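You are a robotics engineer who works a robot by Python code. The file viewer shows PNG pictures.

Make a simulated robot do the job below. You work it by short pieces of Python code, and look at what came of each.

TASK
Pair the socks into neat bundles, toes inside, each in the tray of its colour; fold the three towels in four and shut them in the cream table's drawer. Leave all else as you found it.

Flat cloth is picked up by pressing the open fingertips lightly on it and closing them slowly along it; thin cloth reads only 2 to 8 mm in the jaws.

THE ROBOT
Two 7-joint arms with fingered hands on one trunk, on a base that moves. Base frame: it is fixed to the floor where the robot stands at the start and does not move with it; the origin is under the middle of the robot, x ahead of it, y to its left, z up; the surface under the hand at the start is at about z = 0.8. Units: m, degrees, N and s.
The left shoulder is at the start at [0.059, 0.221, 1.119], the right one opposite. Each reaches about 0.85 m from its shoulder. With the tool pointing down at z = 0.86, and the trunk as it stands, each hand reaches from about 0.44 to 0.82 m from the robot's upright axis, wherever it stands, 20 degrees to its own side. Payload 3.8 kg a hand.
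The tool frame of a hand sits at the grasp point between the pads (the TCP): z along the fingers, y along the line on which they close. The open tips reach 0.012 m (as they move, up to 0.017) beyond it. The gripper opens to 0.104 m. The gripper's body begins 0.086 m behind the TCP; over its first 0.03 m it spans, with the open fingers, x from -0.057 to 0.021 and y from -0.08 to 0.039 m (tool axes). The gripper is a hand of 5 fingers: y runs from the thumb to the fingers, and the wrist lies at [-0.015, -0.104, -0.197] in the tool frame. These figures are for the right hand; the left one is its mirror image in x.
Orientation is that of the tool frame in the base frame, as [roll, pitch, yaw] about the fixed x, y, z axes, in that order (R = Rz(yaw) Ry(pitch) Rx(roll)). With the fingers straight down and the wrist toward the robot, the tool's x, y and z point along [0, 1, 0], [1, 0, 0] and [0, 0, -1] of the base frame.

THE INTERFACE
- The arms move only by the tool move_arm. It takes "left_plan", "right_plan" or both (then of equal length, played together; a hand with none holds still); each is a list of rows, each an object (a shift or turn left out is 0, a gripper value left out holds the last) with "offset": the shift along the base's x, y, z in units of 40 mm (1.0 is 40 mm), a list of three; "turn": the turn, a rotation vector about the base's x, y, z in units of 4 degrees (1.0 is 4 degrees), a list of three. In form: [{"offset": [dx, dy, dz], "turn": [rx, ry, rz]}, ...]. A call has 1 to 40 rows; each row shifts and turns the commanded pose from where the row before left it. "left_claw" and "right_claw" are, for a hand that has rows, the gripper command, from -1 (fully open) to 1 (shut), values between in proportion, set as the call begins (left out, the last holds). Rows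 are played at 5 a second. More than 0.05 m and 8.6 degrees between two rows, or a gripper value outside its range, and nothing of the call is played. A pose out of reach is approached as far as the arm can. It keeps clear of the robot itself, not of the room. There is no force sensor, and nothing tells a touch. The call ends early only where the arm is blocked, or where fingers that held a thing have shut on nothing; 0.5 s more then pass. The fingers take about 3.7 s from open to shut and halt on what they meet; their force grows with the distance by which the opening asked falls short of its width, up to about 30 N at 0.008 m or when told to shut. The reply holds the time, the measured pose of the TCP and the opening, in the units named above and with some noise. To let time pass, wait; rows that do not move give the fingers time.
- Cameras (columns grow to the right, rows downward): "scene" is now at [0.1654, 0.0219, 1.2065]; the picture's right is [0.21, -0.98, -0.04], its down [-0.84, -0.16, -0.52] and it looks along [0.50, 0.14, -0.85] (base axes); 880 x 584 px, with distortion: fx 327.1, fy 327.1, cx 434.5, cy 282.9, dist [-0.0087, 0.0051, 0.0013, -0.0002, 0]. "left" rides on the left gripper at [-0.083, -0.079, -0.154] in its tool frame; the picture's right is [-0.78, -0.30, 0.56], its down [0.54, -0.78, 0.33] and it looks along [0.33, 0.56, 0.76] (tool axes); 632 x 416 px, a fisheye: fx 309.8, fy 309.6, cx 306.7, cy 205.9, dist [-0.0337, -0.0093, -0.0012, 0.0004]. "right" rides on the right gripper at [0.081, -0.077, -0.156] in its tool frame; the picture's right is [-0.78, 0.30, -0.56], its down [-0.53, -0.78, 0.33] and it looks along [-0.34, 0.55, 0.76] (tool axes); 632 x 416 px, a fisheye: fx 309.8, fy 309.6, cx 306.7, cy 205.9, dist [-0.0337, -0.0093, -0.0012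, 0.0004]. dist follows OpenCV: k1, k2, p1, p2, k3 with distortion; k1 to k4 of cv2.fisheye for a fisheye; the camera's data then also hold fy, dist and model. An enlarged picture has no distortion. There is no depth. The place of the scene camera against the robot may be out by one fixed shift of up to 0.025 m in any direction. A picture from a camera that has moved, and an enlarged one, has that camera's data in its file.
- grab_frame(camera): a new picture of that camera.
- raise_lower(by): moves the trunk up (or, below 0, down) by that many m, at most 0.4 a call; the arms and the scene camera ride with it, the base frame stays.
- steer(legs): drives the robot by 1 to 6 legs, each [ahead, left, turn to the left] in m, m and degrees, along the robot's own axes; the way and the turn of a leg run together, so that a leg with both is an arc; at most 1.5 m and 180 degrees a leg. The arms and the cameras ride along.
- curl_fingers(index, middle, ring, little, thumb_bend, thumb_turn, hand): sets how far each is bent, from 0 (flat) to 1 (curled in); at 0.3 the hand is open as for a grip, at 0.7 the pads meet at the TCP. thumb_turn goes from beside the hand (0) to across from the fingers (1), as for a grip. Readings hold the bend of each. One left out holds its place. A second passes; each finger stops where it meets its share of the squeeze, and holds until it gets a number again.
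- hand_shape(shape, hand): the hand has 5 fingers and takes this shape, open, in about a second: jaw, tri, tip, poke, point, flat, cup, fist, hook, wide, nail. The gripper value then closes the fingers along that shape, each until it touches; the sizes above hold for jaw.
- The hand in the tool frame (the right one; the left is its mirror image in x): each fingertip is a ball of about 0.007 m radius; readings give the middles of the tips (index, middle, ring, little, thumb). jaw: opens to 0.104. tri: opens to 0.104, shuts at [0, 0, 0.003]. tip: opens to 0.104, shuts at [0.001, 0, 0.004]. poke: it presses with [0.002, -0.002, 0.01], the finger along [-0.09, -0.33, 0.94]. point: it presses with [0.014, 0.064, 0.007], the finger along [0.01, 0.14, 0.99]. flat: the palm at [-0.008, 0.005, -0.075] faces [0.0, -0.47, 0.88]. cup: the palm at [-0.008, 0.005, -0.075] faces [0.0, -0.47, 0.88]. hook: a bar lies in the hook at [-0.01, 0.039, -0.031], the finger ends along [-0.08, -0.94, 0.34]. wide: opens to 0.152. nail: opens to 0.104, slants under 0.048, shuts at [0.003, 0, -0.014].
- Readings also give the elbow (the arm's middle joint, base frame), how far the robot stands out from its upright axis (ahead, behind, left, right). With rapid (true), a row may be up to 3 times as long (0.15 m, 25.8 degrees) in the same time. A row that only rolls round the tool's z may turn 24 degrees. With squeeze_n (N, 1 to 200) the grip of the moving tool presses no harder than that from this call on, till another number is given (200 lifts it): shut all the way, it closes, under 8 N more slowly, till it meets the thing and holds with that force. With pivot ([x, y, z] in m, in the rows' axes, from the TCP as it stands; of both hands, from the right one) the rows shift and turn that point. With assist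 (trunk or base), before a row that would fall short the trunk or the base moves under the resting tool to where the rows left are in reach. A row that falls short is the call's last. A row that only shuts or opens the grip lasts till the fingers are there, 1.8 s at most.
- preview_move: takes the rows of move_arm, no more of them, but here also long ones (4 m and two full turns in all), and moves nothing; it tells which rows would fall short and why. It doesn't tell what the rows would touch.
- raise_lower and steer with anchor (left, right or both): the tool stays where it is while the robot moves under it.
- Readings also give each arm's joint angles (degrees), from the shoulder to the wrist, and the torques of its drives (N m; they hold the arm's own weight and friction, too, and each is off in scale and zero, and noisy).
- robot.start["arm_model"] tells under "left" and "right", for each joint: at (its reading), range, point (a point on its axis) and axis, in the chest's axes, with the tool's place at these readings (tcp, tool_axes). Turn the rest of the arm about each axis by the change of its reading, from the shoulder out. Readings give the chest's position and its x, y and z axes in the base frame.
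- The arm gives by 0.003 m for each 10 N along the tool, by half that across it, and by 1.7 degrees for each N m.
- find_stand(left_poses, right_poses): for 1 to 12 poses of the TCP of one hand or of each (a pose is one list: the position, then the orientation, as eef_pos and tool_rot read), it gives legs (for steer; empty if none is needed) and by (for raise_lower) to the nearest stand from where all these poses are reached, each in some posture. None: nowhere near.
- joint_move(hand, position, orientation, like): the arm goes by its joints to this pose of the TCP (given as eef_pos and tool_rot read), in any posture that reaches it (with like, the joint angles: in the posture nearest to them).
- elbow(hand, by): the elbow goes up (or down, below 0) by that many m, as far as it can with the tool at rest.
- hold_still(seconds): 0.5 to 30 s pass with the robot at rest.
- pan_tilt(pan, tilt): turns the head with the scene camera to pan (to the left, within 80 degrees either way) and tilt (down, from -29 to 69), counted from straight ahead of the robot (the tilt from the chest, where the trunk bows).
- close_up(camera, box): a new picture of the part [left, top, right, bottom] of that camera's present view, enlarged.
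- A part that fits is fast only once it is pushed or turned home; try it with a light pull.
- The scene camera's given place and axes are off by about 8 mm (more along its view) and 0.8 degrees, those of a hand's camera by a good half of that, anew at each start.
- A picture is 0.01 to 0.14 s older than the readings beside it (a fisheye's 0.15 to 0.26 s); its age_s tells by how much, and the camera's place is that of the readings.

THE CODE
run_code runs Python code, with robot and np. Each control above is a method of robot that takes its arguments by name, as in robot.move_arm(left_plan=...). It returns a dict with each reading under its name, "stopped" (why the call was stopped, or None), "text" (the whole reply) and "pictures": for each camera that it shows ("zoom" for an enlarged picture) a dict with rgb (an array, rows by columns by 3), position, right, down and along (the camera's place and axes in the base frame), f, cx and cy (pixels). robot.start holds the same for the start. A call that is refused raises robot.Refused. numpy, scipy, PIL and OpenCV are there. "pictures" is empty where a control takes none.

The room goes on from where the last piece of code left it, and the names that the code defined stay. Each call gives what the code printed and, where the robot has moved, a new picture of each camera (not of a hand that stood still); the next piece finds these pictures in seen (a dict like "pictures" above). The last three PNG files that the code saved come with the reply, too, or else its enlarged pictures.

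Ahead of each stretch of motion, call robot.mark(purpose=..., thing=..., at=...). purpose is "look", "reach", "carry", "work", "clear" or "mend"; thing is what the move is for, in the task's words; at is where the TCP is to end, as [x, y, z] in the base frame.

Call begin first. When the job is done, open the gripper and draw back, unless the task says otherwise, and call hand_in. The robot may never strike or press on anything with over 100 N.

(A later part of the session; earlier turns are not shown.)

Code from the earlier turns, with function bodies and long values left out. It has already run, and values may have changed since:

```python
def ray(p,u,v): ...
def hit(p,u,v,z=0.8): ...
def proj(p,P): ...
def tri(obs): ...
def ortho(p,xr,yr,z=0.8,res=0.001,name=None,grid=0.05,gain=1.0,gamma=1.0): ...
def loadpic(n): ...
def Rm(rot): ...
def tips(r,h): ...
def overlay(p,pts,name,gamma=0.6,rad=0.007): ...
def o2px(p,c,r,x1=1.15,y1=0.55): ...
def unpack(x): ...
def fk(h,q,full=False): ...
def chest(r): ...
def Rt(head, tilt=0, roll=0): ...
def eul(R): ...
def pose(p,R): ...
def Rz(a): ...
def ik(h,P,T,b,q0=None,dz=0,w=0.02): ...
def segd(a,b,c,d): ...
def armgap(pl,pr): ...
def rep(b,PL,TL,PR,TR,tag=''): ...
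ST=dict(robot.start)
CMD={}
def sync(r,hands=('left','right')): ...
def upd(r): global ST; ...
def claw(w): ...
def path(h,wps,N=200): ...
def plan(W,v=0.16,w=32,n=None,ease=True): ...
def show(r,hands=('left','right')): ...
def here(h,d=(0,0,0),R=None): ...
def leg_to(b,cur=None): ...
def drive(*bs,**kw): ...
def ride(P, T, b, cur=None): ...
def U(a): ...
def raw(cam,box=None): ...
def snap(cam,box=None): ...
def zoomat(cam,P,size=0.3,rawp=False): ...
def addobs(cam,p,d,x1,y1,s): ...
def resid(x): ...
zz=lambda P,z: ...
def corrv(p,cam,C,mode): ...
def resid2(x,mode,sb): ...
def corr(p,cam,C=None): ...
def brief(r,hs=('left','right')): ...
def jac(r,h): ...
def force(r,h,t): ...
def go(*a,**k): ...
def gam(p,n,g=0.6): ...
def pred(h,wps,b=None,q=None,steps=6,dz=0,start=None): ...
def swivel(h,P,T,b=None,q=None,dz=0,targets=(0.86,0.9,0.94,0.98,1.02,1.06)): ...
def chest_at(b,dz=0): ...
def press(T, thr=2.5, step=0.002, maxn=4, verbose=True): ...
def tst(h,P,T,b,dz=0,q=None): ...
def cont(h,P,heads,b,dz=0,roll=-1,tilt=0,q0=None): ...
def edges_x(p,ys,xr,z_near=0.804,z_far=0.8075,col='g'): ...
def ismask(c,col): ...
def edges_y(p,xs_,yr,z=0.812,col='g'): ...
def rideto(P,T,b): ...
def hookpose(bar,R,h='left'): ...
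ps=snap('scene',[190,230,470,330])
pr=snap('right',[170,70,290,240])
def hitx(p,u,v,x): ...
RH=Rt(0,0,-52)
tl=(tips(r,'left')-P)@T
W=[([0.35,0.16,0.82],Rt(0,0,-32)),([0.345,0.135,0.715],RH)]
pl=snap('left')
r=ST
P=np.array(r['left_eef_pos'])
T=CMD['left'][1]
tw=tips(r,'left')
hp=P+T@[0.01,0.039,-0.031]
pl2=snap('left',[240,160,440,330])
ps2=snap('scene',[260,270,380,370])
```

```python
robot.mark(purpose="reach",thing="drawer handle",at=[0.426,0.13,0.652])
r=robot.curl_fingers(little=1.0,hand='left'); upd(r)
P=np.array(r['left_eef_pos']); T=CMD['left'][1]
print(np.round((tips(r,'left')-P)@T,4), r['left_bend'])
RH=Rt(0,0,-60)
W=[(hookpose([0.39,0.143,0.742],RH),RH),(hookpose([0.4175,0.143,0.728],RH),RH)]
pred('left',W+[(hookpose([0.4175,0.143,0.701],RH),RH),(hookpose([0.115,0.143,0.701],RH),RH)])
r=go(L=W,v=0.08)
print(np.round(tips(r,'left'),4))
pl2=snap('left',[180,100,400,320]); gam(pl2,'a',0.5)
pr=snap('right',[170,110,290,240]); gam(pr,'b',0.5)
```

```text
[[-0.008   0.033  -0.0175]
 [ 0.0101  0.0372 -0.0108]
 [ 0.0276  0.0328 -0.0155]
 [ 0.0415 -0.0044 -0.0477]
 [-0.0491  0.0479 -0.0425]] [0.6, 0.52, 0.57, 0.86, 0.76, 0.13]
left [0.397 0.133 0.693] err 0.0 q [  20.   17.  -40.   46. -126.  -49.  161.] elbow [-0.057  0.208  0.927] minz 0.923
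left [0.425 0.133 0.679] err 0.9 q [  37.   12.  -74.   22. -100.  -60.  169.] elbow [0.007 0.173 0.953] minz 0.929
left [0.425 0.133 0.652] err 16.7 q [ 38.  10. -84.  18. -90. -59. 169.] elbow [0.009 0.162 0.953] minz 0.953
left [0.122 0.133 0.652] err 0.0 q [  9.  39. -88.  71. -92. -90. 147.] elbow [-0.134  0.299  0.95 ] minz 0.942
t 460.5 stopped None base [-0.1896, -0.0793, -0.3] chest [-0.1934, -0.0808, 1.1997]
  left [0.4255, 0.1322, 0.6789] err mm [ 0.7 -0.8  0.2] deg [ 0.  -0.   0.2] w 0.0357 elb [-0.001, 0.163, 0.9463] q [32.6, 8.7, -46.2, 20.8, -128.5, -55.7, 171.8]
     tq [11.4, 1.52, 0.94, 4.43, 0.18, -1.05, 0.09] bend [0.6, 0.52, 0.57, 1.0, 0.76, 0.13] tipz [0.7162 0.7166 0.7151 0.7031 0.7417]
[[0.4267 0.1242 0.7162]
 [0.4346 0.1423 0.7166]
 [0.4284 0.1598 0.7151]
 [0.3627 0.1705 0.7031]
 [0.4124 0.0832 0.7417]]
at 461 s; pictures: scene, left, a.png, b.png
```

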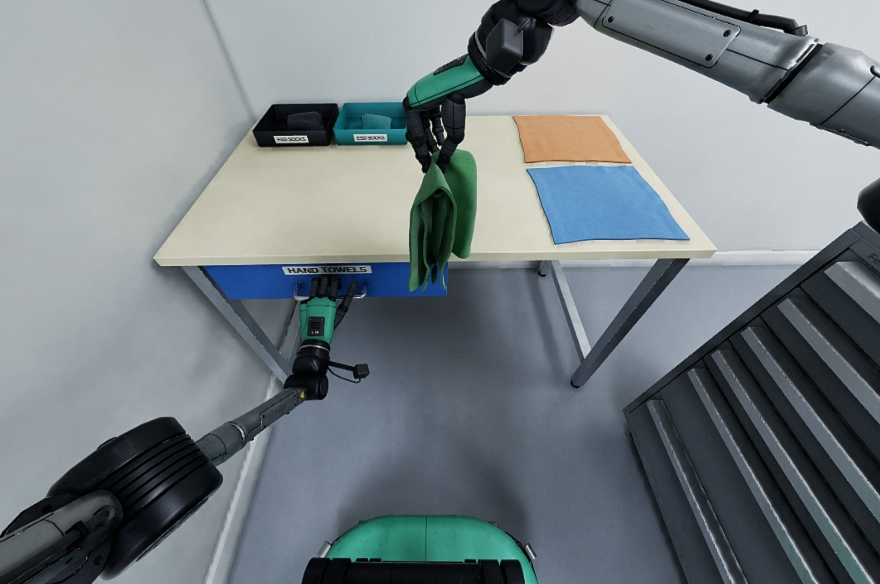

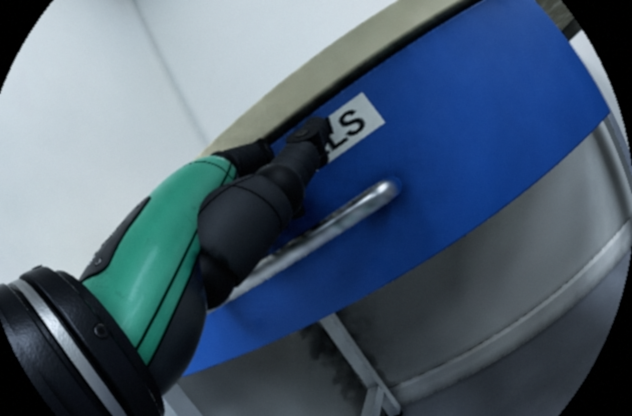

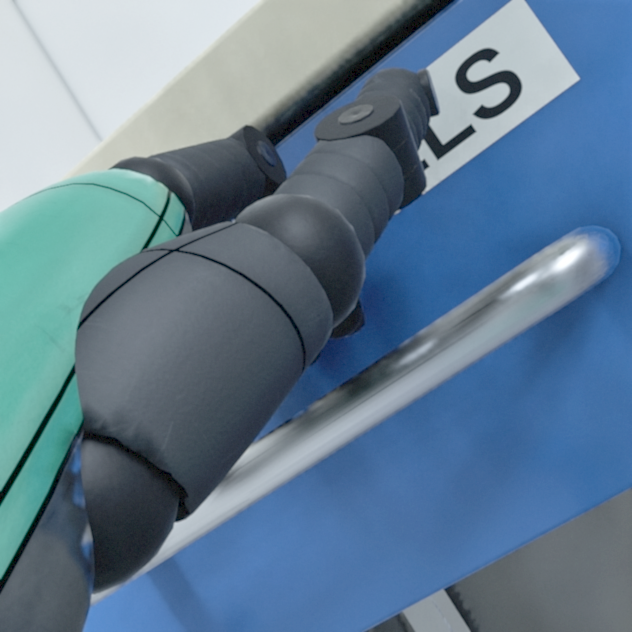

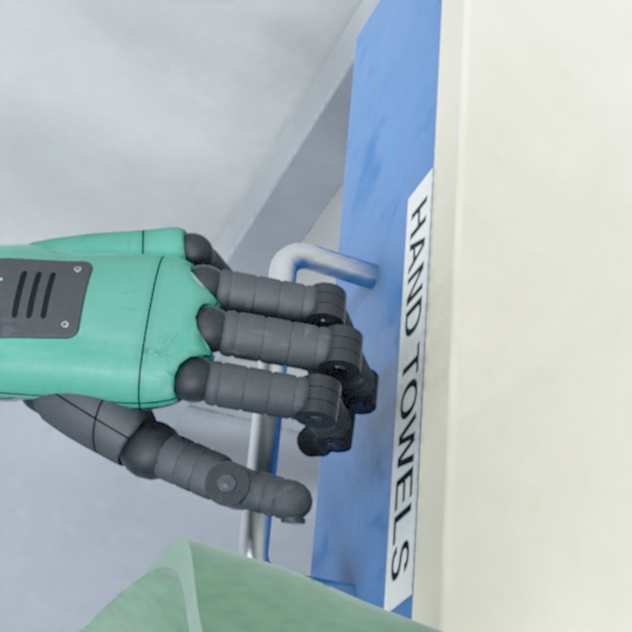

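```python
t0=np.array(ST['left_joint torques'])
robot.mark(purpose="reach",thing="drawer handle",at=[0.425,0.133,0.652])
r=robot.raise_lower(by=-0.027,anchor='right'); upd(r); print(r['stopped'])
print(r['left_eef_pos'],r['left_tool_rot'],r['right_eef_pos'],r['chest position'],r['chest axes'],r['left_joint angles'],r['left_joint torques'],t0)
print(np.round(tips(r,'left'),4))
pr=snap('right',[170,110,290,240]); gam(pr,'b',0.5)
pl2=snap('left',[180,100,400,320]); gam(pl2,'a',0.5)
print(CMD['left'][0],CMD['right'][0])
```

```text
None
[0.4255, 0.1324, 0.6514] [120.2, 0.0, 89.8] [0.3762, -0.0983, 1.0567] [-0.1864, -0.0808, 1.1725] [[0.993, -0.0036, -0.1185], [0.0036, 1.0, 0.0], [0.1185, -0.0005, 0.993]] [35.2, 14.9, -66.2, 28.8, -106.0, -57.7, 166.3] [11.95, 1.21, 1.78, 2.79, -0.13, -1.18, 0.17] [11.4   1.52  0.94  4.43  0.18 -1.05  0.09]
[[0.4268 0.1244 0.6887]
 [0.4348 0.1425 0.689 ]
 [0.4287 0.16   0.6875]
 [0.363  0.1711 0.6758]
 [0.4122 0.0834 0.7142]]
[0.4248 0.133  0.6787] [ 0.3762 -0.0977  1.0567]
at 462 s; pictures: scene, left, b.png, a.png
```

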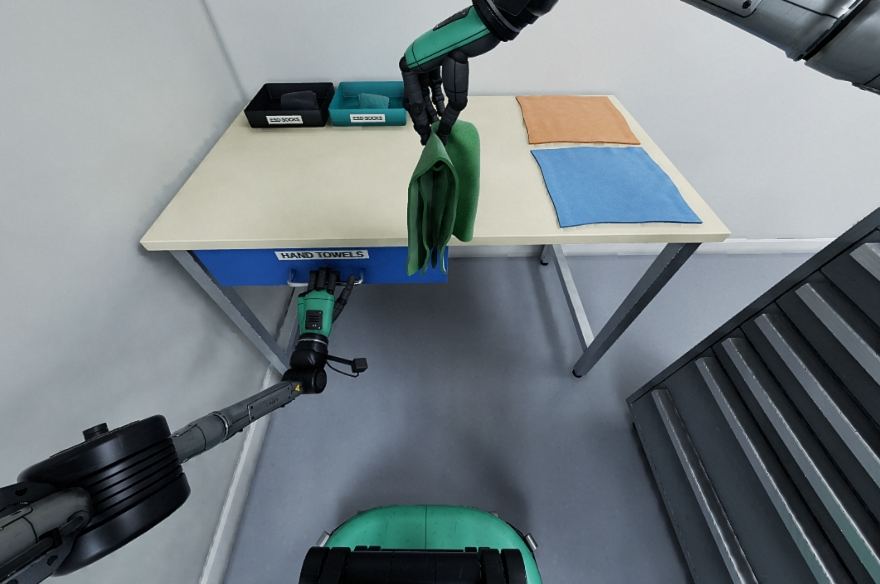

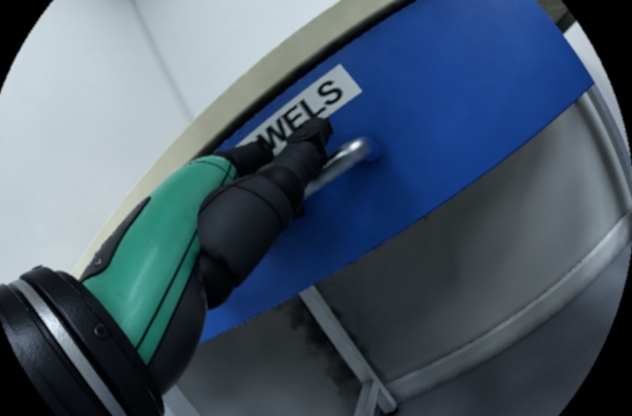

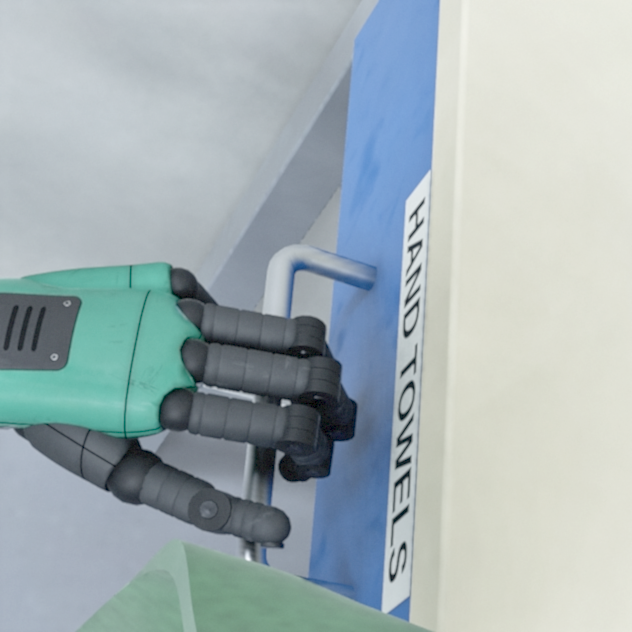

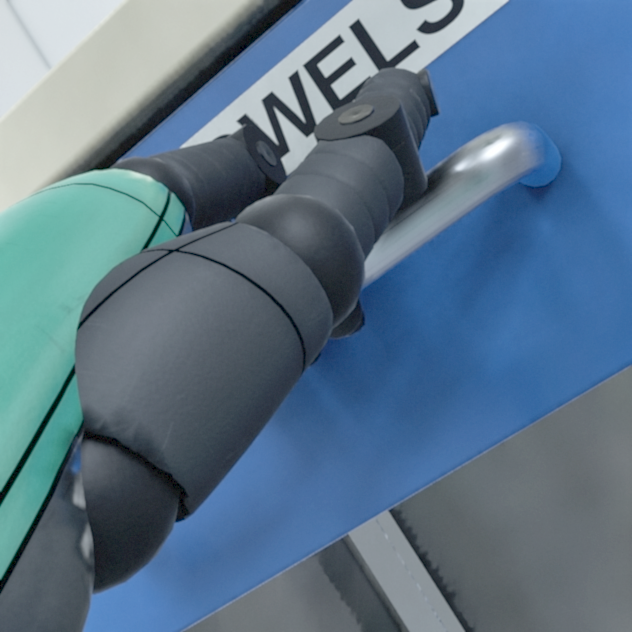

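```python
sync(r); print(CMD['left'][0],CMD['right'][0])
robot.mark(purpose="work",thing="drawer",at=[0.14,0.133,0.652])
def pull(x,v=0.08):
    r=go(L=[([x,0.133,0.6515],RH)],v=v,quiet=True)
    print('x cmd',x,'meas',r['left_eef_pos'],r['left_tool_rot'],'bend',r['left_bend'],'tq',r['left_joint torques'],r['stopped'],'q',np.round(r['left_joint angles']))
    return r
r=pull(0.375,0.06)
pr=snap('right',[150,110,290,240]); gam(pr,'b',0.5)
```

```text
[0.4255 0.1324 0.6514] [ 0.3762 -0.0983  1.0567]
x cmd 0.375 meas [0.383, 0.1319, 0.6506] [121.2, -0.1, 90.1] bend [0.54, 0.52, 0.54, 1.0, 0.76, 0.13] tq [2.85, 4.56, 0.21, 2.12, -0.2, -2.13, 0.24] None q [  26.   24.  -63.   49. -102.  -57.  156.]
at 464 s; pictures: scene, left, b.png
```

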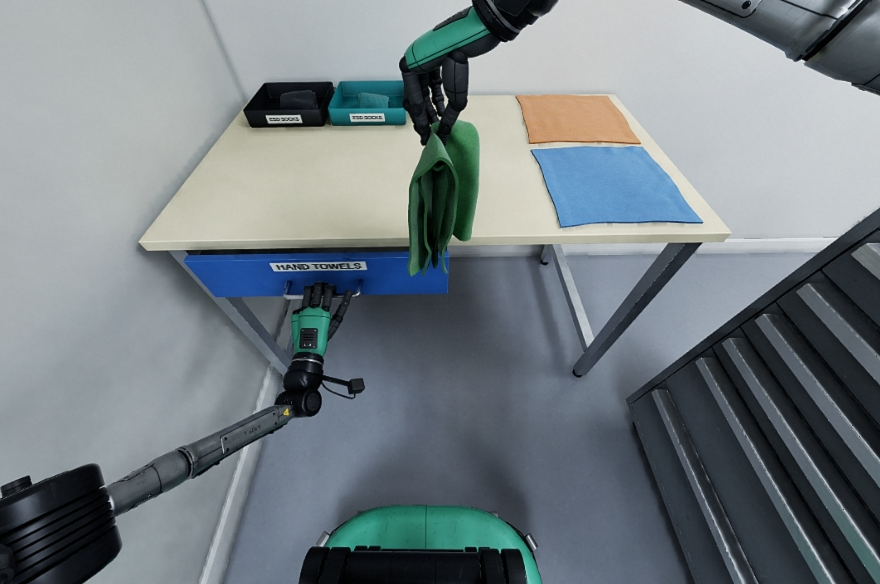

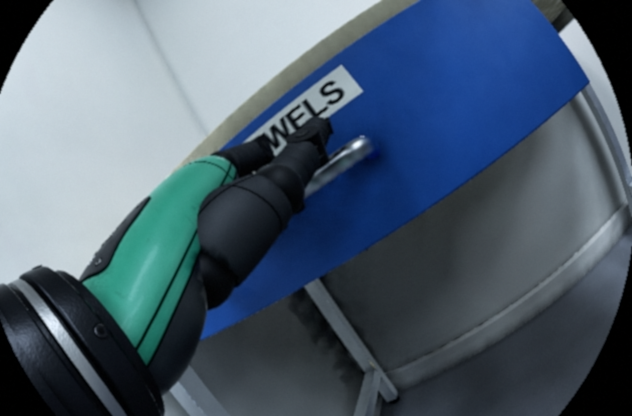

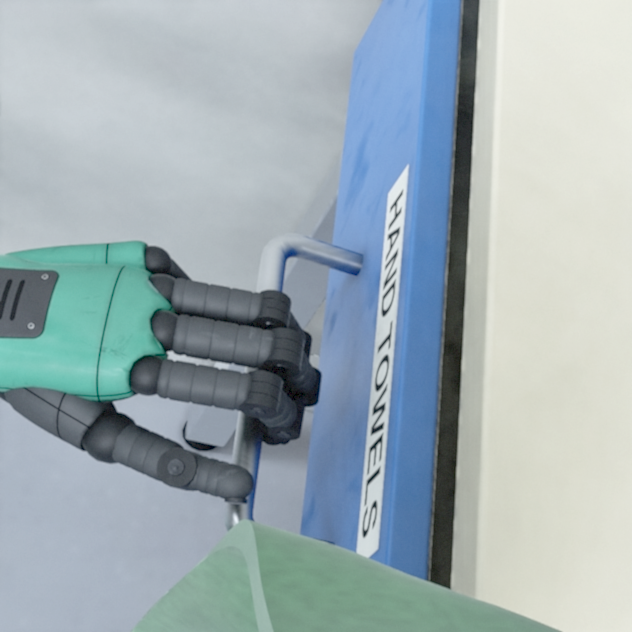

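```python
r=pull(0.21,0.09)
```

```text
x cmd 0.21 meas [0.2184, 0.1307, 0.6511] [121.2, -0.5, 89.8] bend [0.53, 0.52, 0.54, 1.0, 0.76, 0.13] tq [-4.61, 7.58, -1.64, 1.85, 0.16, -2.34, 0.14] None q [   5.   39.  -64.   77. -101.  -70.  144.]
at 467 s; pictures: scene, left
```

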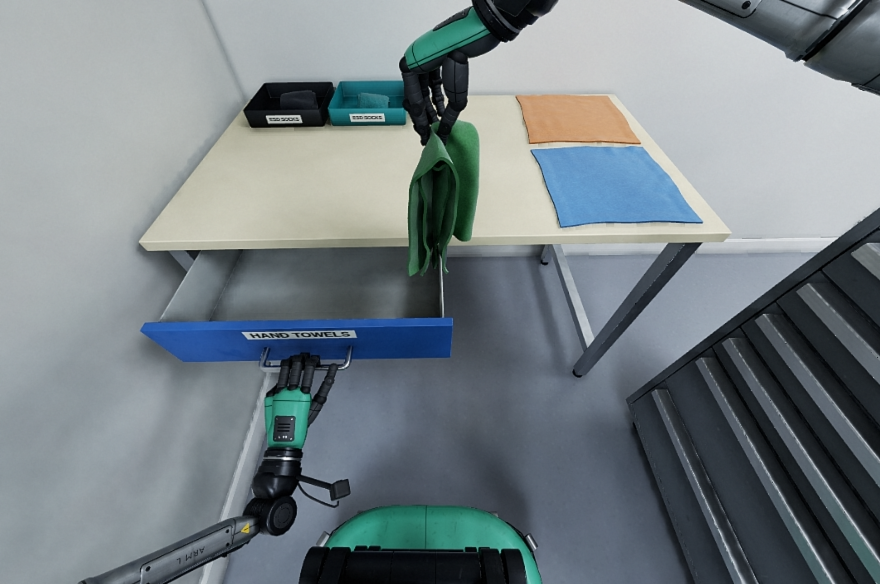

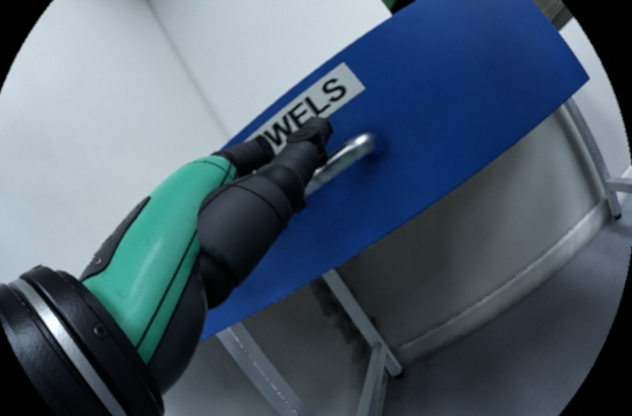

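```python
go(L=[([0.09,0.133,0.6515],RH)],dry=True)
for x in (0.18,0.15,0.125,0.10):
    r=pull(x,0.08)
    if r['left_eef_pos'][0]-x>0.0125 or r['stopped']: print('end?'); break
```

```text
6 rows; every row is in reach
left fingertips at the last pose, as now bent (base frame): [[0.096, 0.124, 0.691], [0.099, 0.143, 0.688], [0.094, 0.161, 0.688], [0.026, 0.172, 0.676], [0.077, 0.084, 0.714]]
x cmd 0.18 meas [0.1878, 0.1298, 0.651] [121.0, -0.4, 90.1] bend [0.53, 0.52, 0.54, 1.0, 0.76, 0.13] tq [-4.36, 7.58, -2.1, 1.86, 0.08, -2.2, 0.22] None q [   2.   40.  -64.   79. -102.  -74.  144.]
x cmd 0.15 meas [0.1578, 0.1302, 0.6509] [121.0, -0.4, 90.1] bend [0.53, 0.52, 0.54, 1.0, 0.76, 0.13] tq [-4.99, 7.8, -2.46, 1.58, 0.32, -2.24, 0.21] None q [  -1.   41.  -65.   81. -103.  -76.  144.]
x cmd 0.125 meas [0.1328, 0.1304, 0.6509] [121.0, -0.4, 90.1] bend [0.53, 0.52, 0.54, 1.0, 0.76, 0.13] tq [-6.98, 7.33, -3.43, 1.71, 0.19, -2.09, 0.2] None q [  -4.   42.  -66.   82. -104.  -79.  143.]
x cmd 0.1 meas [0.1083, 0.1306, 0.6508] [121.0, -0.5, 90.1] bend [0.53, 0.52, 0.54, 1.0, 0.76, 0.13] tq [-7.06, 7.34, -3.71, 1.24, 0.31, -2.06, 0.21] None q [  -6.   42.  -66.   82. -105.  -82.  143.]
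at 472 s; pictures: scene, left
```

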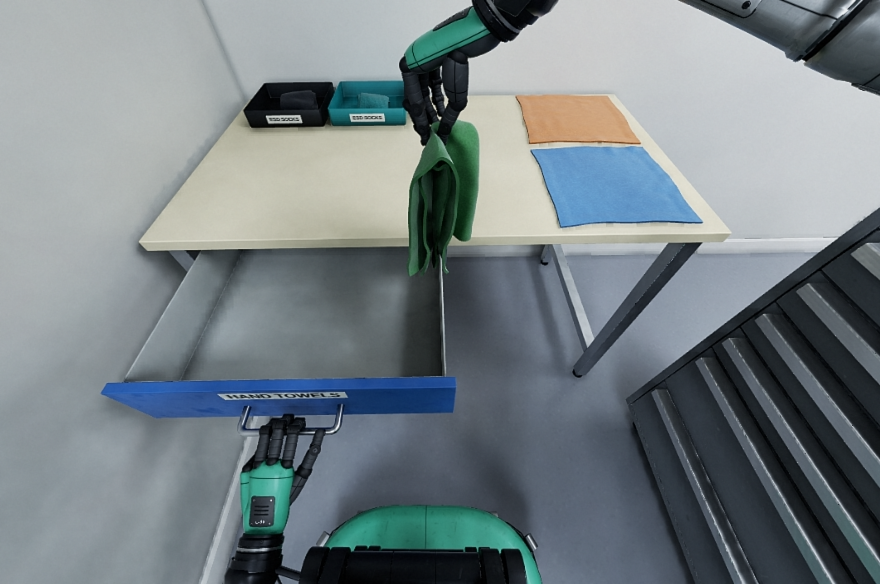

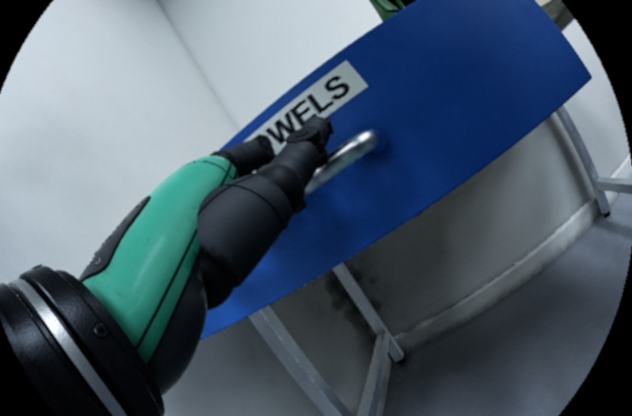

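```python
ps=snap('scene',[90,230,470,430]); gam(ps,'a',0.6)
pr=snap('right',[0,60,300,360]); gam(pr,'b',0.6)
p=snap('right'); gam(p,'c',0.6)
```

```text
at 472 s; pictures: a.png, b.png, c.png
```

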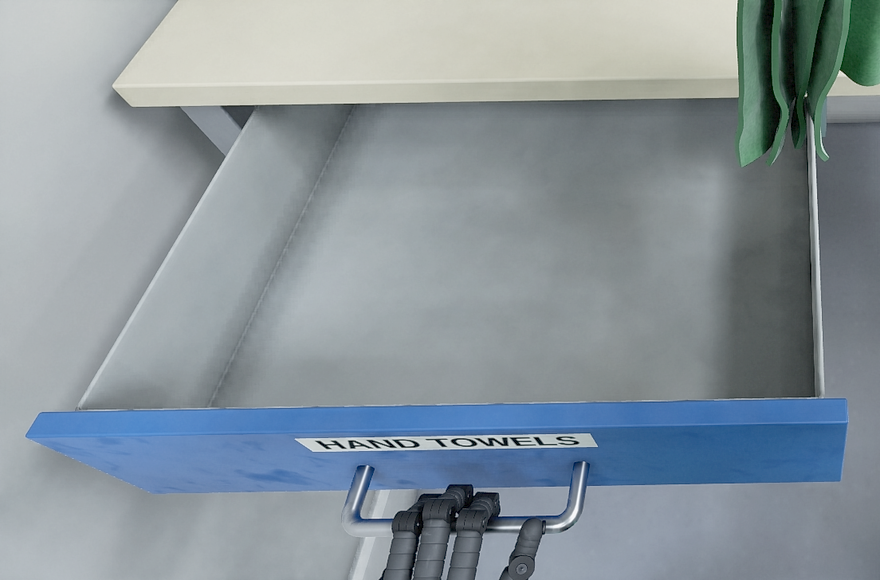

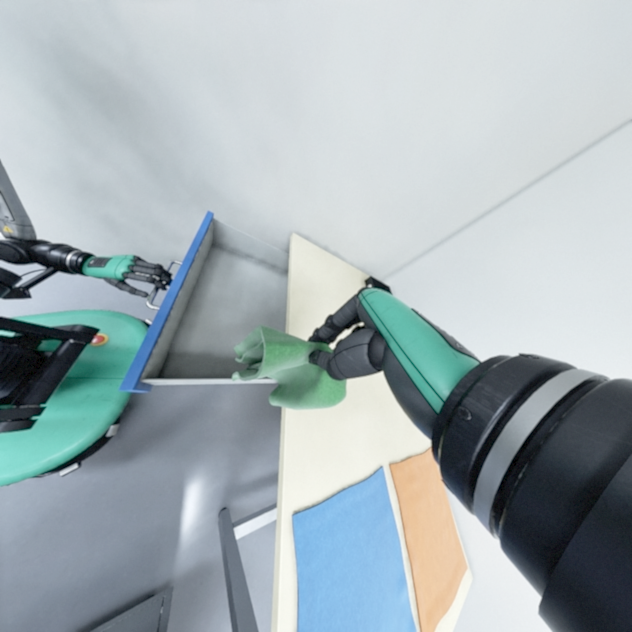

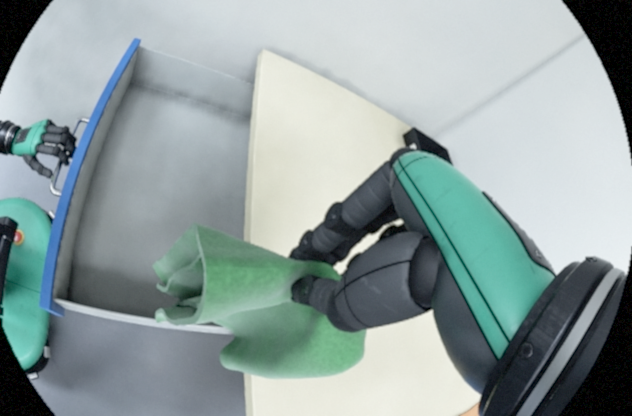

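```python
print('panel TL front',tri([(ps,26,435),(p,135,39)]),'TL back',tri([(ps,42,412),(p,141,41)]))
print('panel TR back',tri([(ps,847,398),(p,63,315)]))
print('left wall top front',tri([(ps,80,408),(p,139,47)]))
print('right wall top front',tri([(ps,820,396),(p,58,301)]))
def hity(p,u,v,y):
    o=np.array(p['position']); P=hit(p,u,v,0.5); d=P-o; return o+d*(y-o[1])/d[1]
for y in (0.39,0.395,0.40):
    print(y,'floor edge',hity(ps,211,404,y),hity(ps,354,107,y),hity(p,133,81,y),hity(p,249,113,y),'wall top',hity(ps,257,107,y),hity(ps,82,406,y))
print('floor corner R',hit(p,70,296,0.655),'L',hit(p,132,81,0.655))
```

```text
panel TL front (array([0.1483, 0.415 , 0.7633]), [0.0013916557931085056, 0.0013916557931082285]) TL back (array([0.1643, 0.4141, 0.7633]), [0.001333130982516202, 0.0013331309825165222])
panel TR back (array([ 0.1873, -0.1389,  0.7293]), [0.0012240166594200375, 0.0012240166594200564])
left wall top front (array([0.168 , 0.392 , 0.7621]), [0.0004614933067193522, 0.000461493306719556])
right wall top front (array([ 0.1808, -0.1202,  0.7482]), [0.0005033051057423313, 0.0005033051057423419])
0.39 floor edge [0.2144 0.39   0.6549] [0.5537 0.39   0.6614] [0.1768 0.39   0.6586] [0.4803 0.39   0.6837] wall top [0.4488 0.39   0.77  ] [0.1688 0.39   0.7642]
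0.395 floor edge [0.2169 0.395  0.6487] [0.5597 0.395  0.6553] [0.1759 0.395  0.6535] [0.4822 0.395  0.6789] wall top [0.4537 0.395  0.765 ] [0.1709 0.395  0.7591]
0.4 floor edge [0.2194 0.4    0.6425] [0.5656 0.4    0.6493] [0.175  0.4    0.6485] [0.4841 0.4    0.6741] wall top [0.4585 0.4    0.76  ] [0.1729 0.4    0.7541]
floor corner R [ 0.1836 -0.1005  0.655 ] L [0.1737 0.3926 0.655 ]
at 472 s; pictures: none, as the robot has not moved
```

```python
go(L=[([0.045,0.133,0.6515],RH)],dry=True)
for x in (0.082,0.064,0.046):
    r=pull(x,0.08)
    if r['left_eef_pos'][0]-x>0.0125 or r['stopped']: print('end?'); break
```

```text
4 rows; every row is in reach
left fingertips at the last pose, as now bent (base frame): [[0.051, 0.124, 0.691], [0.054, 0.143, 0.688], [0.05, 0.161, 0.688], [-0.019, 0.172, 0.676], [0.032, 0.084, 0.714]]
x cmd 0.082 meas [0.0904, 0.1303, 0.651] [121.0, -0.5, 90.2] bend [0.53, 0.52, 0.54, 1.0, 0.76, 0.13] tq [-8.0, 7.79, -4.01, 1.38, 0.21, -2.11, 0.21] None q [  -8.   42.  -67.   83. -106.  -84.  143.]
x cmd 0.064 meas [0.0721, 0.1304, 0.6507] [121.0, -0.5, 90.2] bend [0.53, 0.52, 0.54, 1.0, 0.76, 0.13] tq [-8.47, 7.31, -4.47, 1.03, 0.22, -2.04, 0.2] None q [  -9.   42.  -68.   83. -107.  -86.  143.]
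x cmd 0.046 meas [0.0556, 0.1304, 0.6509] [121.1, -0.5, 90.1] bend [0.53, 0.52, 0.54, 1.0, 0.76, 0.13] tq [-10.84, 8.2, -5.6, 1.39, 0.17, -2.21, 0.15] None q [ -11.   43.  -68.   83. -107.  -87.  143.]
at 476 s; pictures: scene, left
```

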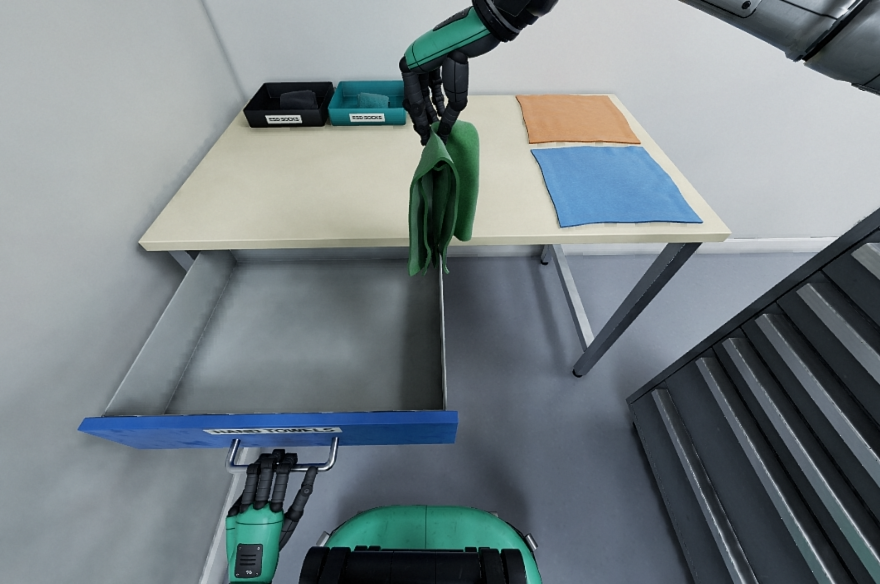

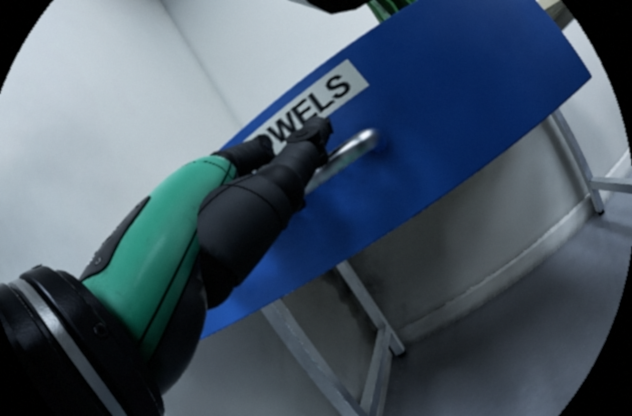

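```python
WL=[([0.0605,0.133,0.653],RH),([0.061,0.134,0.69],RH),([0.055,0.15,0.78],Rt(0,0,-52)),([0.13,0.20,0.87],Rt(0,0,-28)),([0.26,0.22,0.93],Rt(0,0,-8))]
q=pred('left',WL)
WR=[([0.30,-0.05,1.04],Rt(45,0,-4)),([0.20,-0.025,1.0],Rt(0,0,-4)),([0.18,-0.02,0.90],Rt(0,0,-2)),([0.185,-0.02,0.86],Rt(0,0,0)),([0.25,-0.02,0.795],Rt(0,0,2)),([0.34,-0.02,0.715],Rt(0,0,3)),([0.372,-0.02,0.69],Rt(0,0,3))]
q=pred('right',WR)
go(L=WL,dry=True); go(R=WR,dry=True)
```

```text
left [0.06  0.133 0.653] err 0.0 q [ -10.   43.  -68.   82. -108.  -88.  144.] elbow [-0.201  0.317  0.941] minz 0.941
left [0.061 0.134 0.69 ] err 0.0 q [ -12.   49.  -68.   93. -107.  -87.  139.] elbow [-0.202  0.341  0.963] minz 0.945
left [0.055 0.15  0.78 ] err 0.0 q [-19.  69. -66. 123. -97. -85. 129.] elbow [-0.187  0.402  1.046] minz 0.976
left [0.13 0.2  0.87] err 44.2 q [-29. 112. -38. 141. -62. -71. 147.] elbow [-0.068  0.416  1.23 ] minz 1.072
left [0.26 0.22 0.93] err 46.9 q [-11. 144. -12. 135.  10. -24. 134.] elbow [-0.042  0.315  1.38 ] minz 1.271
right [ 0.3  -0.05  1.04] err 0.0 q [103.  35. -86. 109.  76. -60.  34.] elbow [ 0.108 -0.449  1.197] minz 1.180
right [ 0.2   -0.025  1.   ] err 0.0 q [104.  17. -91. 123.  57. -97. 104.] elbow [ 0.14  -0.364  1.204] minz 1.199
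right [ 0.18 -0.02  0.9 ] err 0.0 q [  96.   14. -103.  123.   46.  -93.  111.] elbow [ 0.145 -0.349  1.157] minz 1.157
right [ 0.185 -0.02   0.86 ] err 0.0 q [  93.   14. -107.  119.   43.  -89.  111.] elbow [ 0.144 -0.348  1.139] minz 1.139
right [ 0.25  -0.02   0.795] err 0.0 q [  88.   13. -110.  102.   40.  -76.  104.] elbow [ 0.141 -0.343  1.113] minz 1.113
right [ 0.34  -0.02   0.715] err 0.0 q [  80.    5. -112.   72.   41.  -58.   93.] elbow [ 0.133 -0.303  1.072] minz 1.072
right [ 0.372 -0.02   0.69 ] err 0.0 q [  76.    0. -112.   58.   43.  -52.   86.] elbow [ 0.125 -0.277  1.055] minz 1.055
15 rows; left hand would fall short: row 8, 9, 10, 11, 12, 13, 14, 15 (row 8: joint 4 at its end (1 is at the shoulder); short by 0.009 m and 2.0 degrees; another posture of the arm reaches the last pose; with assist the robot looks for a place from which the rows are in reach)
left fingertips at the last pose, as now bent (base frame): [[0.295, 0.211, 0.949], [0.294, 0.23, 0.945], [0.292, 0.247, 0.948], [0.24, 0.259, 0.994], [0.301, 0.171, 0.978]]
26 rows; every row is in reach
right fingertips at the last pose, as now bent (base frame): [[0.376, -0.014, 0.685], [0.378, -0.03, 0.683], [0.373, -0.047, 0.688], [0.375, -0.063, 0.702], [0.36, -0.023, 0.687]]
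at 476 s; pictures: scene
```

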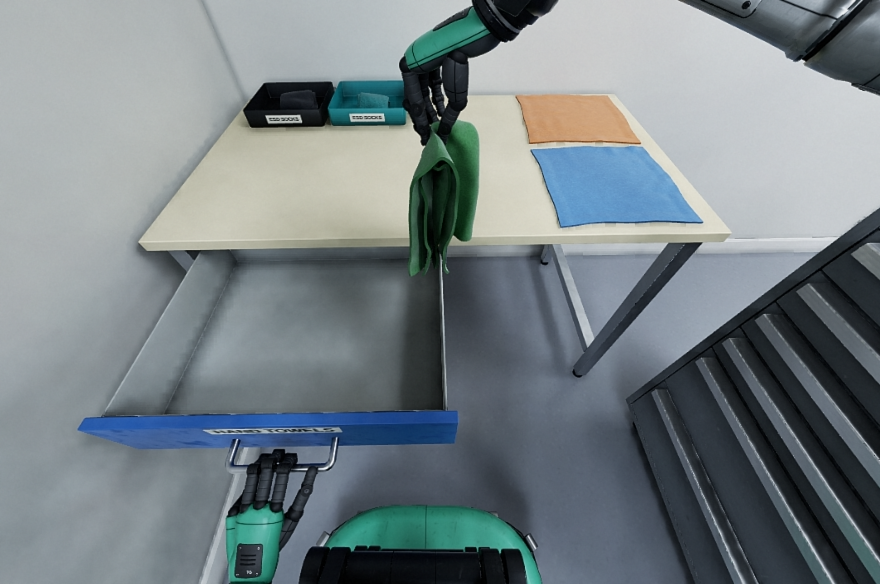

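```python
WL=[([0.0605,0.133,0.653],RH),([0.061,0.134,0.69],RH),([0.062,0.135,0.80],Rt(0,0,-64)),([0.12,0.14,0.835],Rt(0,0,-62)),([0.28,0.16,0.85],Rt(0,0,-42)),([0.39,0.18,0.91],Rt(0,0,-10))]
q=pred('left',WL,steps=10)
go(L=WL,dry=True)
```

```text
left [0.06  0.133 0.653] err 0.0 q [ -10.   43.  -68.   82. -108.  -88.  144.] elbow [-0.201  0.317  0.941] minz 0.941
left [0.061 0.134 0.69 ] err 0.0 q [ -12.   49.  -68.   93. -107.  -87.  139.] elbow [-0.202  0.341  0.963] minz 0.944
left [0.062 0.135 0.8  ] err 0.0 q [ -17.   63.  -66.  117. -107.  -90.  129.] elbow [-0.195  0.387  1.019] minz 0.968
left [0.12  0.14  0.835] err 0.0 q [-13.  69. -61. 126. -97. -83. 126.] elbow [-0.173  0.402  1.041] minz 1.021
left [0.28 0.16 0.85] err 0.0 q [  8.  72. -47. 128. -46. -54. 107.] elbow [-0.12   0.41   1.057] minz 1.046
left [0.39 0.18 0.91] err 0.0 q [ 49.  60. -47. 109.  37. -61.  46.] elbow [-0.017  0.381  1.06 ] minz 1.060
20 rows; every row is in reach
left fingertips at the last pose, as now bent (base frame): [[0.424, 0.171, 0.93], [0.424, 0.19, 0.926], [0.421, 0.207, 0.93], [0.368, 0.219, 0.974], [0.429, 0.131, 0.959]]
at 476 s; pictures: scene
```

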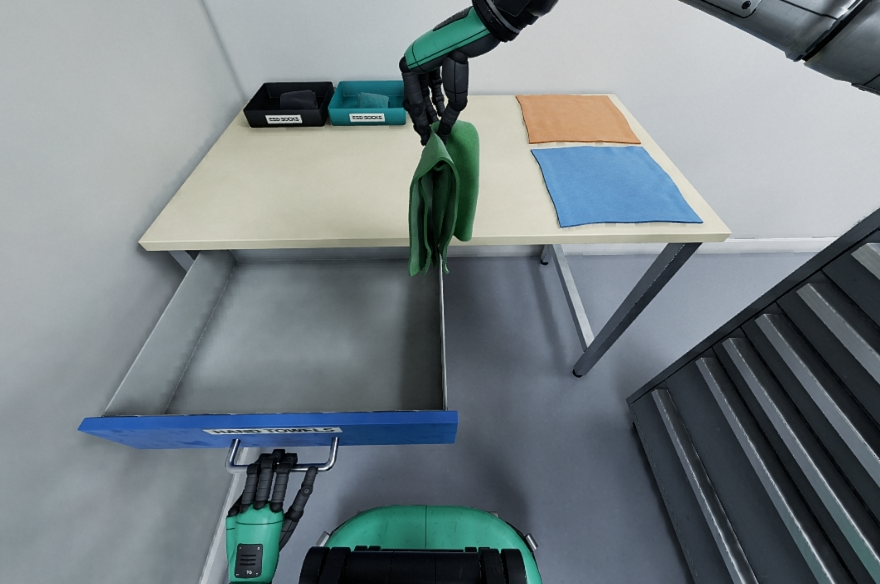

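```python
robot.mark(purpose="clear",thing="drawer handle",at=[0.41,0.25,0.92])
r=go(L=WL[:2],v=0.07,quiet=True); brief(r,['left'])
WL2=WL[2:4]+[([0.28,0.18,0.85],Rt(0,0,-42)),([0.41,0.25,0.92],Rt(-5,0,-8))]
pred('left',WL2)
r=go(L=WL2,v=0.18,w=40)
r=robot.hand_shape(shape='jaw',hand='left'); upd(r); print(r['left_shape'],r['left_bend'],r['left_gripper_width'])
```

```text
l cmdz 0.6900 z 0.6898 rot [0.1 0.1 0.3] w 0.0357 tq [-0.39, 4.95, 0.03, 4.48, -0.7, -0.98, 0.16] tipz [-0.0169, -0.0109, -0.0158, -0.0664, -0.0429]
left [0.062 0.135 0.8  ] err 0.0 q [ -15.   63.  -68.  117. -106.  -91.  129.] elbow [-0.193  0.388  1.018] minz 0.971
left [0.12  0.14  0.835] err 0.0 q [-11.  69. -63. 126. -96. -83. 126.] elbow [-0.171  0.403  1.041] minz 1.022
left [0.28 0.18 0.85] err 0.0 q [  9.  76. -48. 128. -47. -52. 111.] elbow [-0.121  0.418  1.076] minz 1.051
left [0.41 0.25 0.92] err 0.0 q [ 54.  65. -49.  98.  55. -52.  27.] elbow [-0.026  0.395  1.086] minz 1.086
t 482.0 stopped None base [-0.1896, -0.0793, -0.3] chest [-0.1859, -0.0806, 1.1728]
  left [0.4095, 0.2502, 0.9205] err mm [-0.5  0.2  0.5] deg [-0.1  0.2  0.1] w 0.0357 elb [-0.0261, 0.3948, 1.0858] q [54.4, 65.1, -48.4, 98.0, 55.3, -52.8, 27.0]
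     tq [12.1, 6.48, 8.05, 2.72, -0.21, 0.61, 0.15] bend [0.59, 0.52, 0.58, 1.0, 0.76, 0.13] tipz [0.9417 0.9363 0.9403 0.9848 0.9696]
jaw [0.32, 0.31, 0.32, 0.43, 0.32, 0.93] 0.098
at 483 s; pictures: scene, left
```

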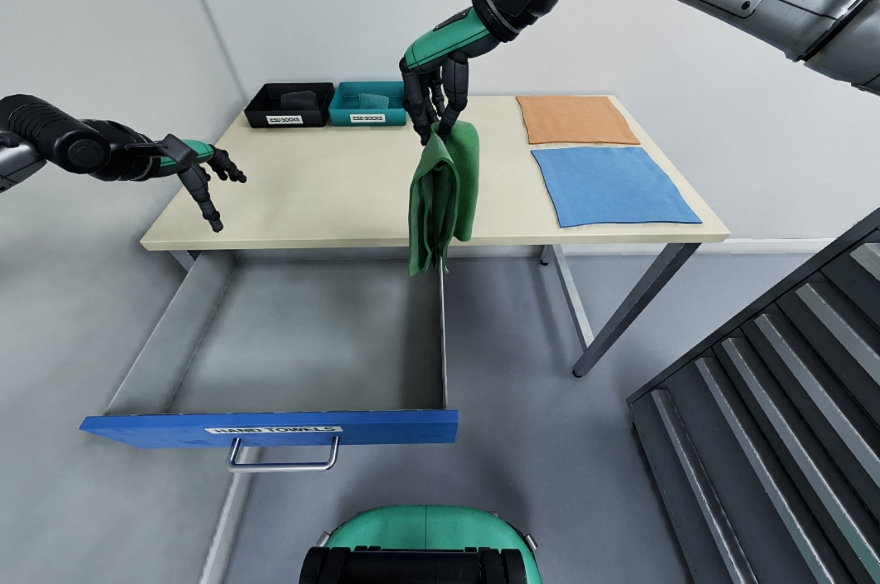

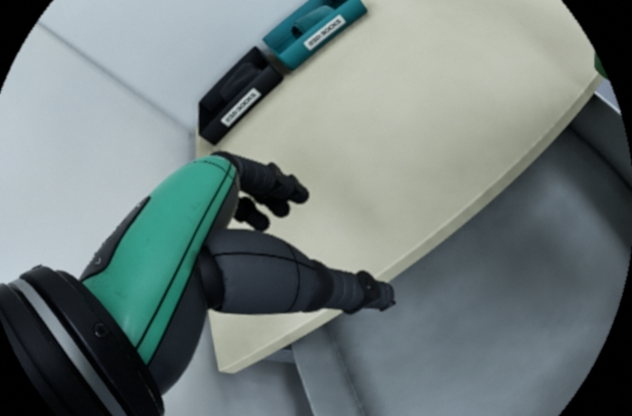

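```python
robot.mark(purpose="carry",thing="green towel",at=[0.19,-0.018,0.885])
WR=[([0.30,-0.05,1.04],Rt(45,0,-4)),([0.21,-0.022,0.995],Rt(3,0,-4)),([0.19,-0.018,0.885],Rt(0,0,-2))]
r=go(R=WR,v=0.14,w=36)
ps=snap('scene',[300,200,560,440]); gam(ps,'a',0.55)
pr=snap('right',[130,200,400,416]); gam(pr,'b',0.55)
```

```text
t 486.6 stopped None base [-0.1896, -0.0793, -0.3] chest [-0.1855, -0.0805, 1.1714]
  right [0.19, -0.0175, 0.8849] err mm [ 0.   0.5 -0.1] deg [ 0.1 -0.2  0.3] w 0.0 elb [0.144, -0.3452, 1.163] q [97.8, 13.7, -106.4, 120.3, 45.2, -89.1, 112.1]
     tq [14.57, 0.39, 7.44, 2.14, -0.87, -0.46, -0.16] bend [0.71, 0.68, 0.7, 0.72, 0.68, 1.0] tipz [0.8808 0.8779 0.8831 0.898  0.8812]
at 487 s; pictures: scene, right, a.png, b.png
```

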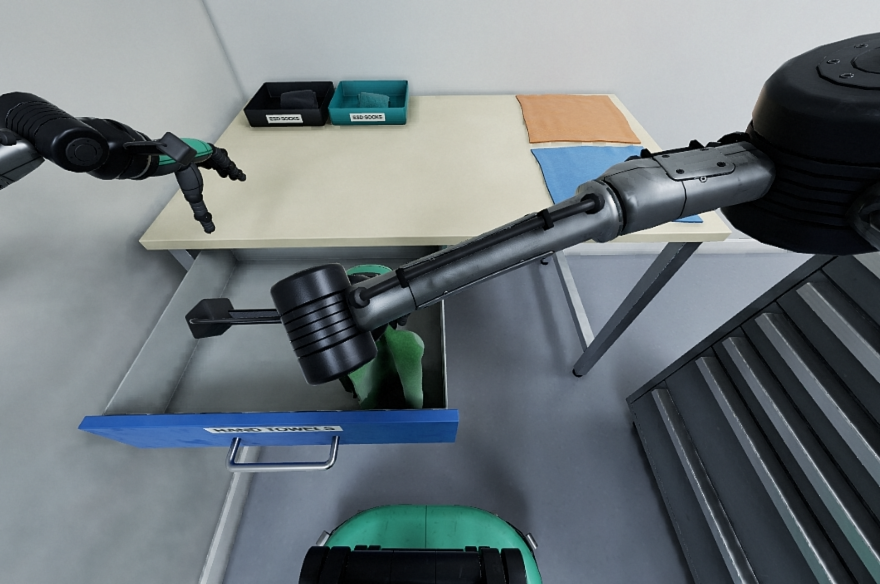

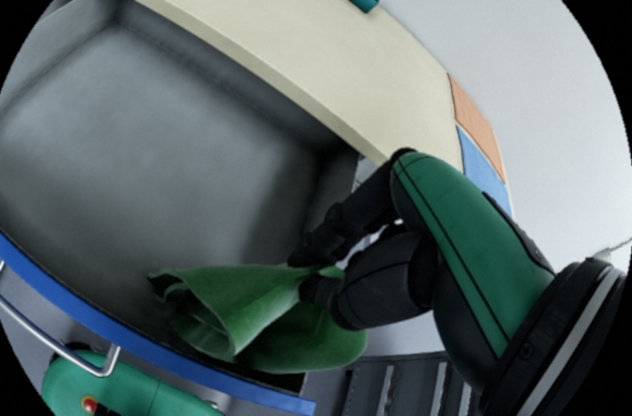

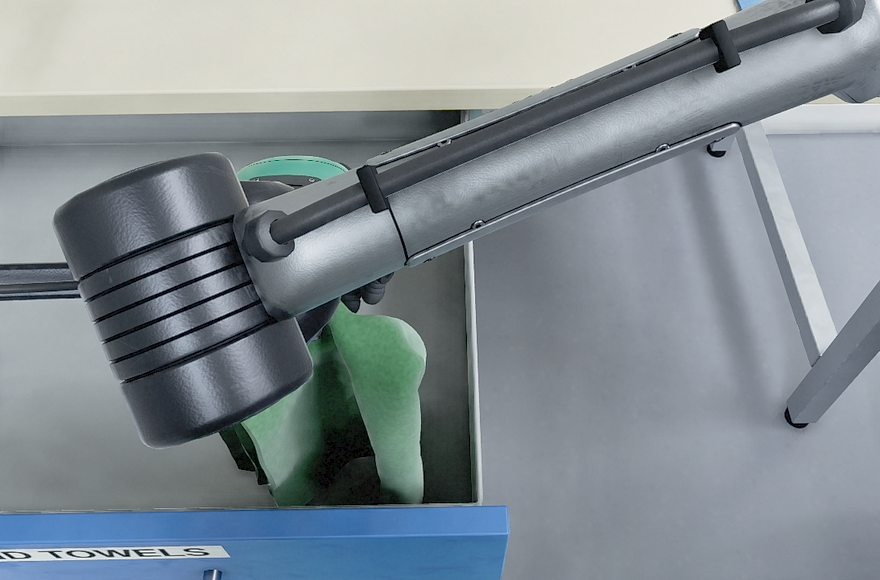

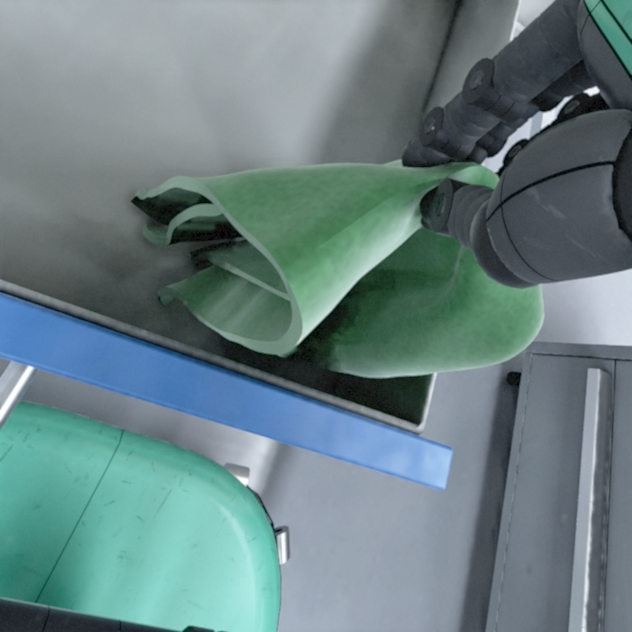

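```python
robot.mark(purpose="carry",thing="green towel",at=[0.372,-0.02,0.692])
WR=[([0.186,-0.018,0.866],Rt(0,0,0)),([0.21,-0.018,0.842],Rt(0,0,3)),([0.27,-0.018,0.787],Rt(0,0,6)),([0.34,-0.018,0.722],Rt(0,0,6)),([0.372,-0.018,0.694],Rt(0,0,4))]
r=go(R=WR,v=0.08)
ps=snap('scene',[300,230,500,430]); gam(ps,'a',0.55)
pr=snap('right',[0,150,400,416]); gam(pr,'b',0.55)
```

```text
t 491.7 stopped None base [-0.1896, -0.0793, -0.3] chest [-0.1859, -0.0805, 1.1721]
  right [0.3725, -0.0176, 0.6935] err mm [ 0.5  0.4 -0.5] deg [-0.   0.   0.3] w 0.0 elb [0.124, -0.2731, 1.0591] q [77.2, -0.5, -112.6, 56.9, 46.2, -51.1, 84.3]
     tq [18.29, -1.86, 5.54, 1.57, -0.8, -0.11, -0.09] bend [0.71, 0.68, 0.71, 0.72, 0.68, 1.0] tipz [0.6892 0.6859 0.6922 0.7065 0.6911]
at 492 s; pictures: scene, right, a.png, b.png
```

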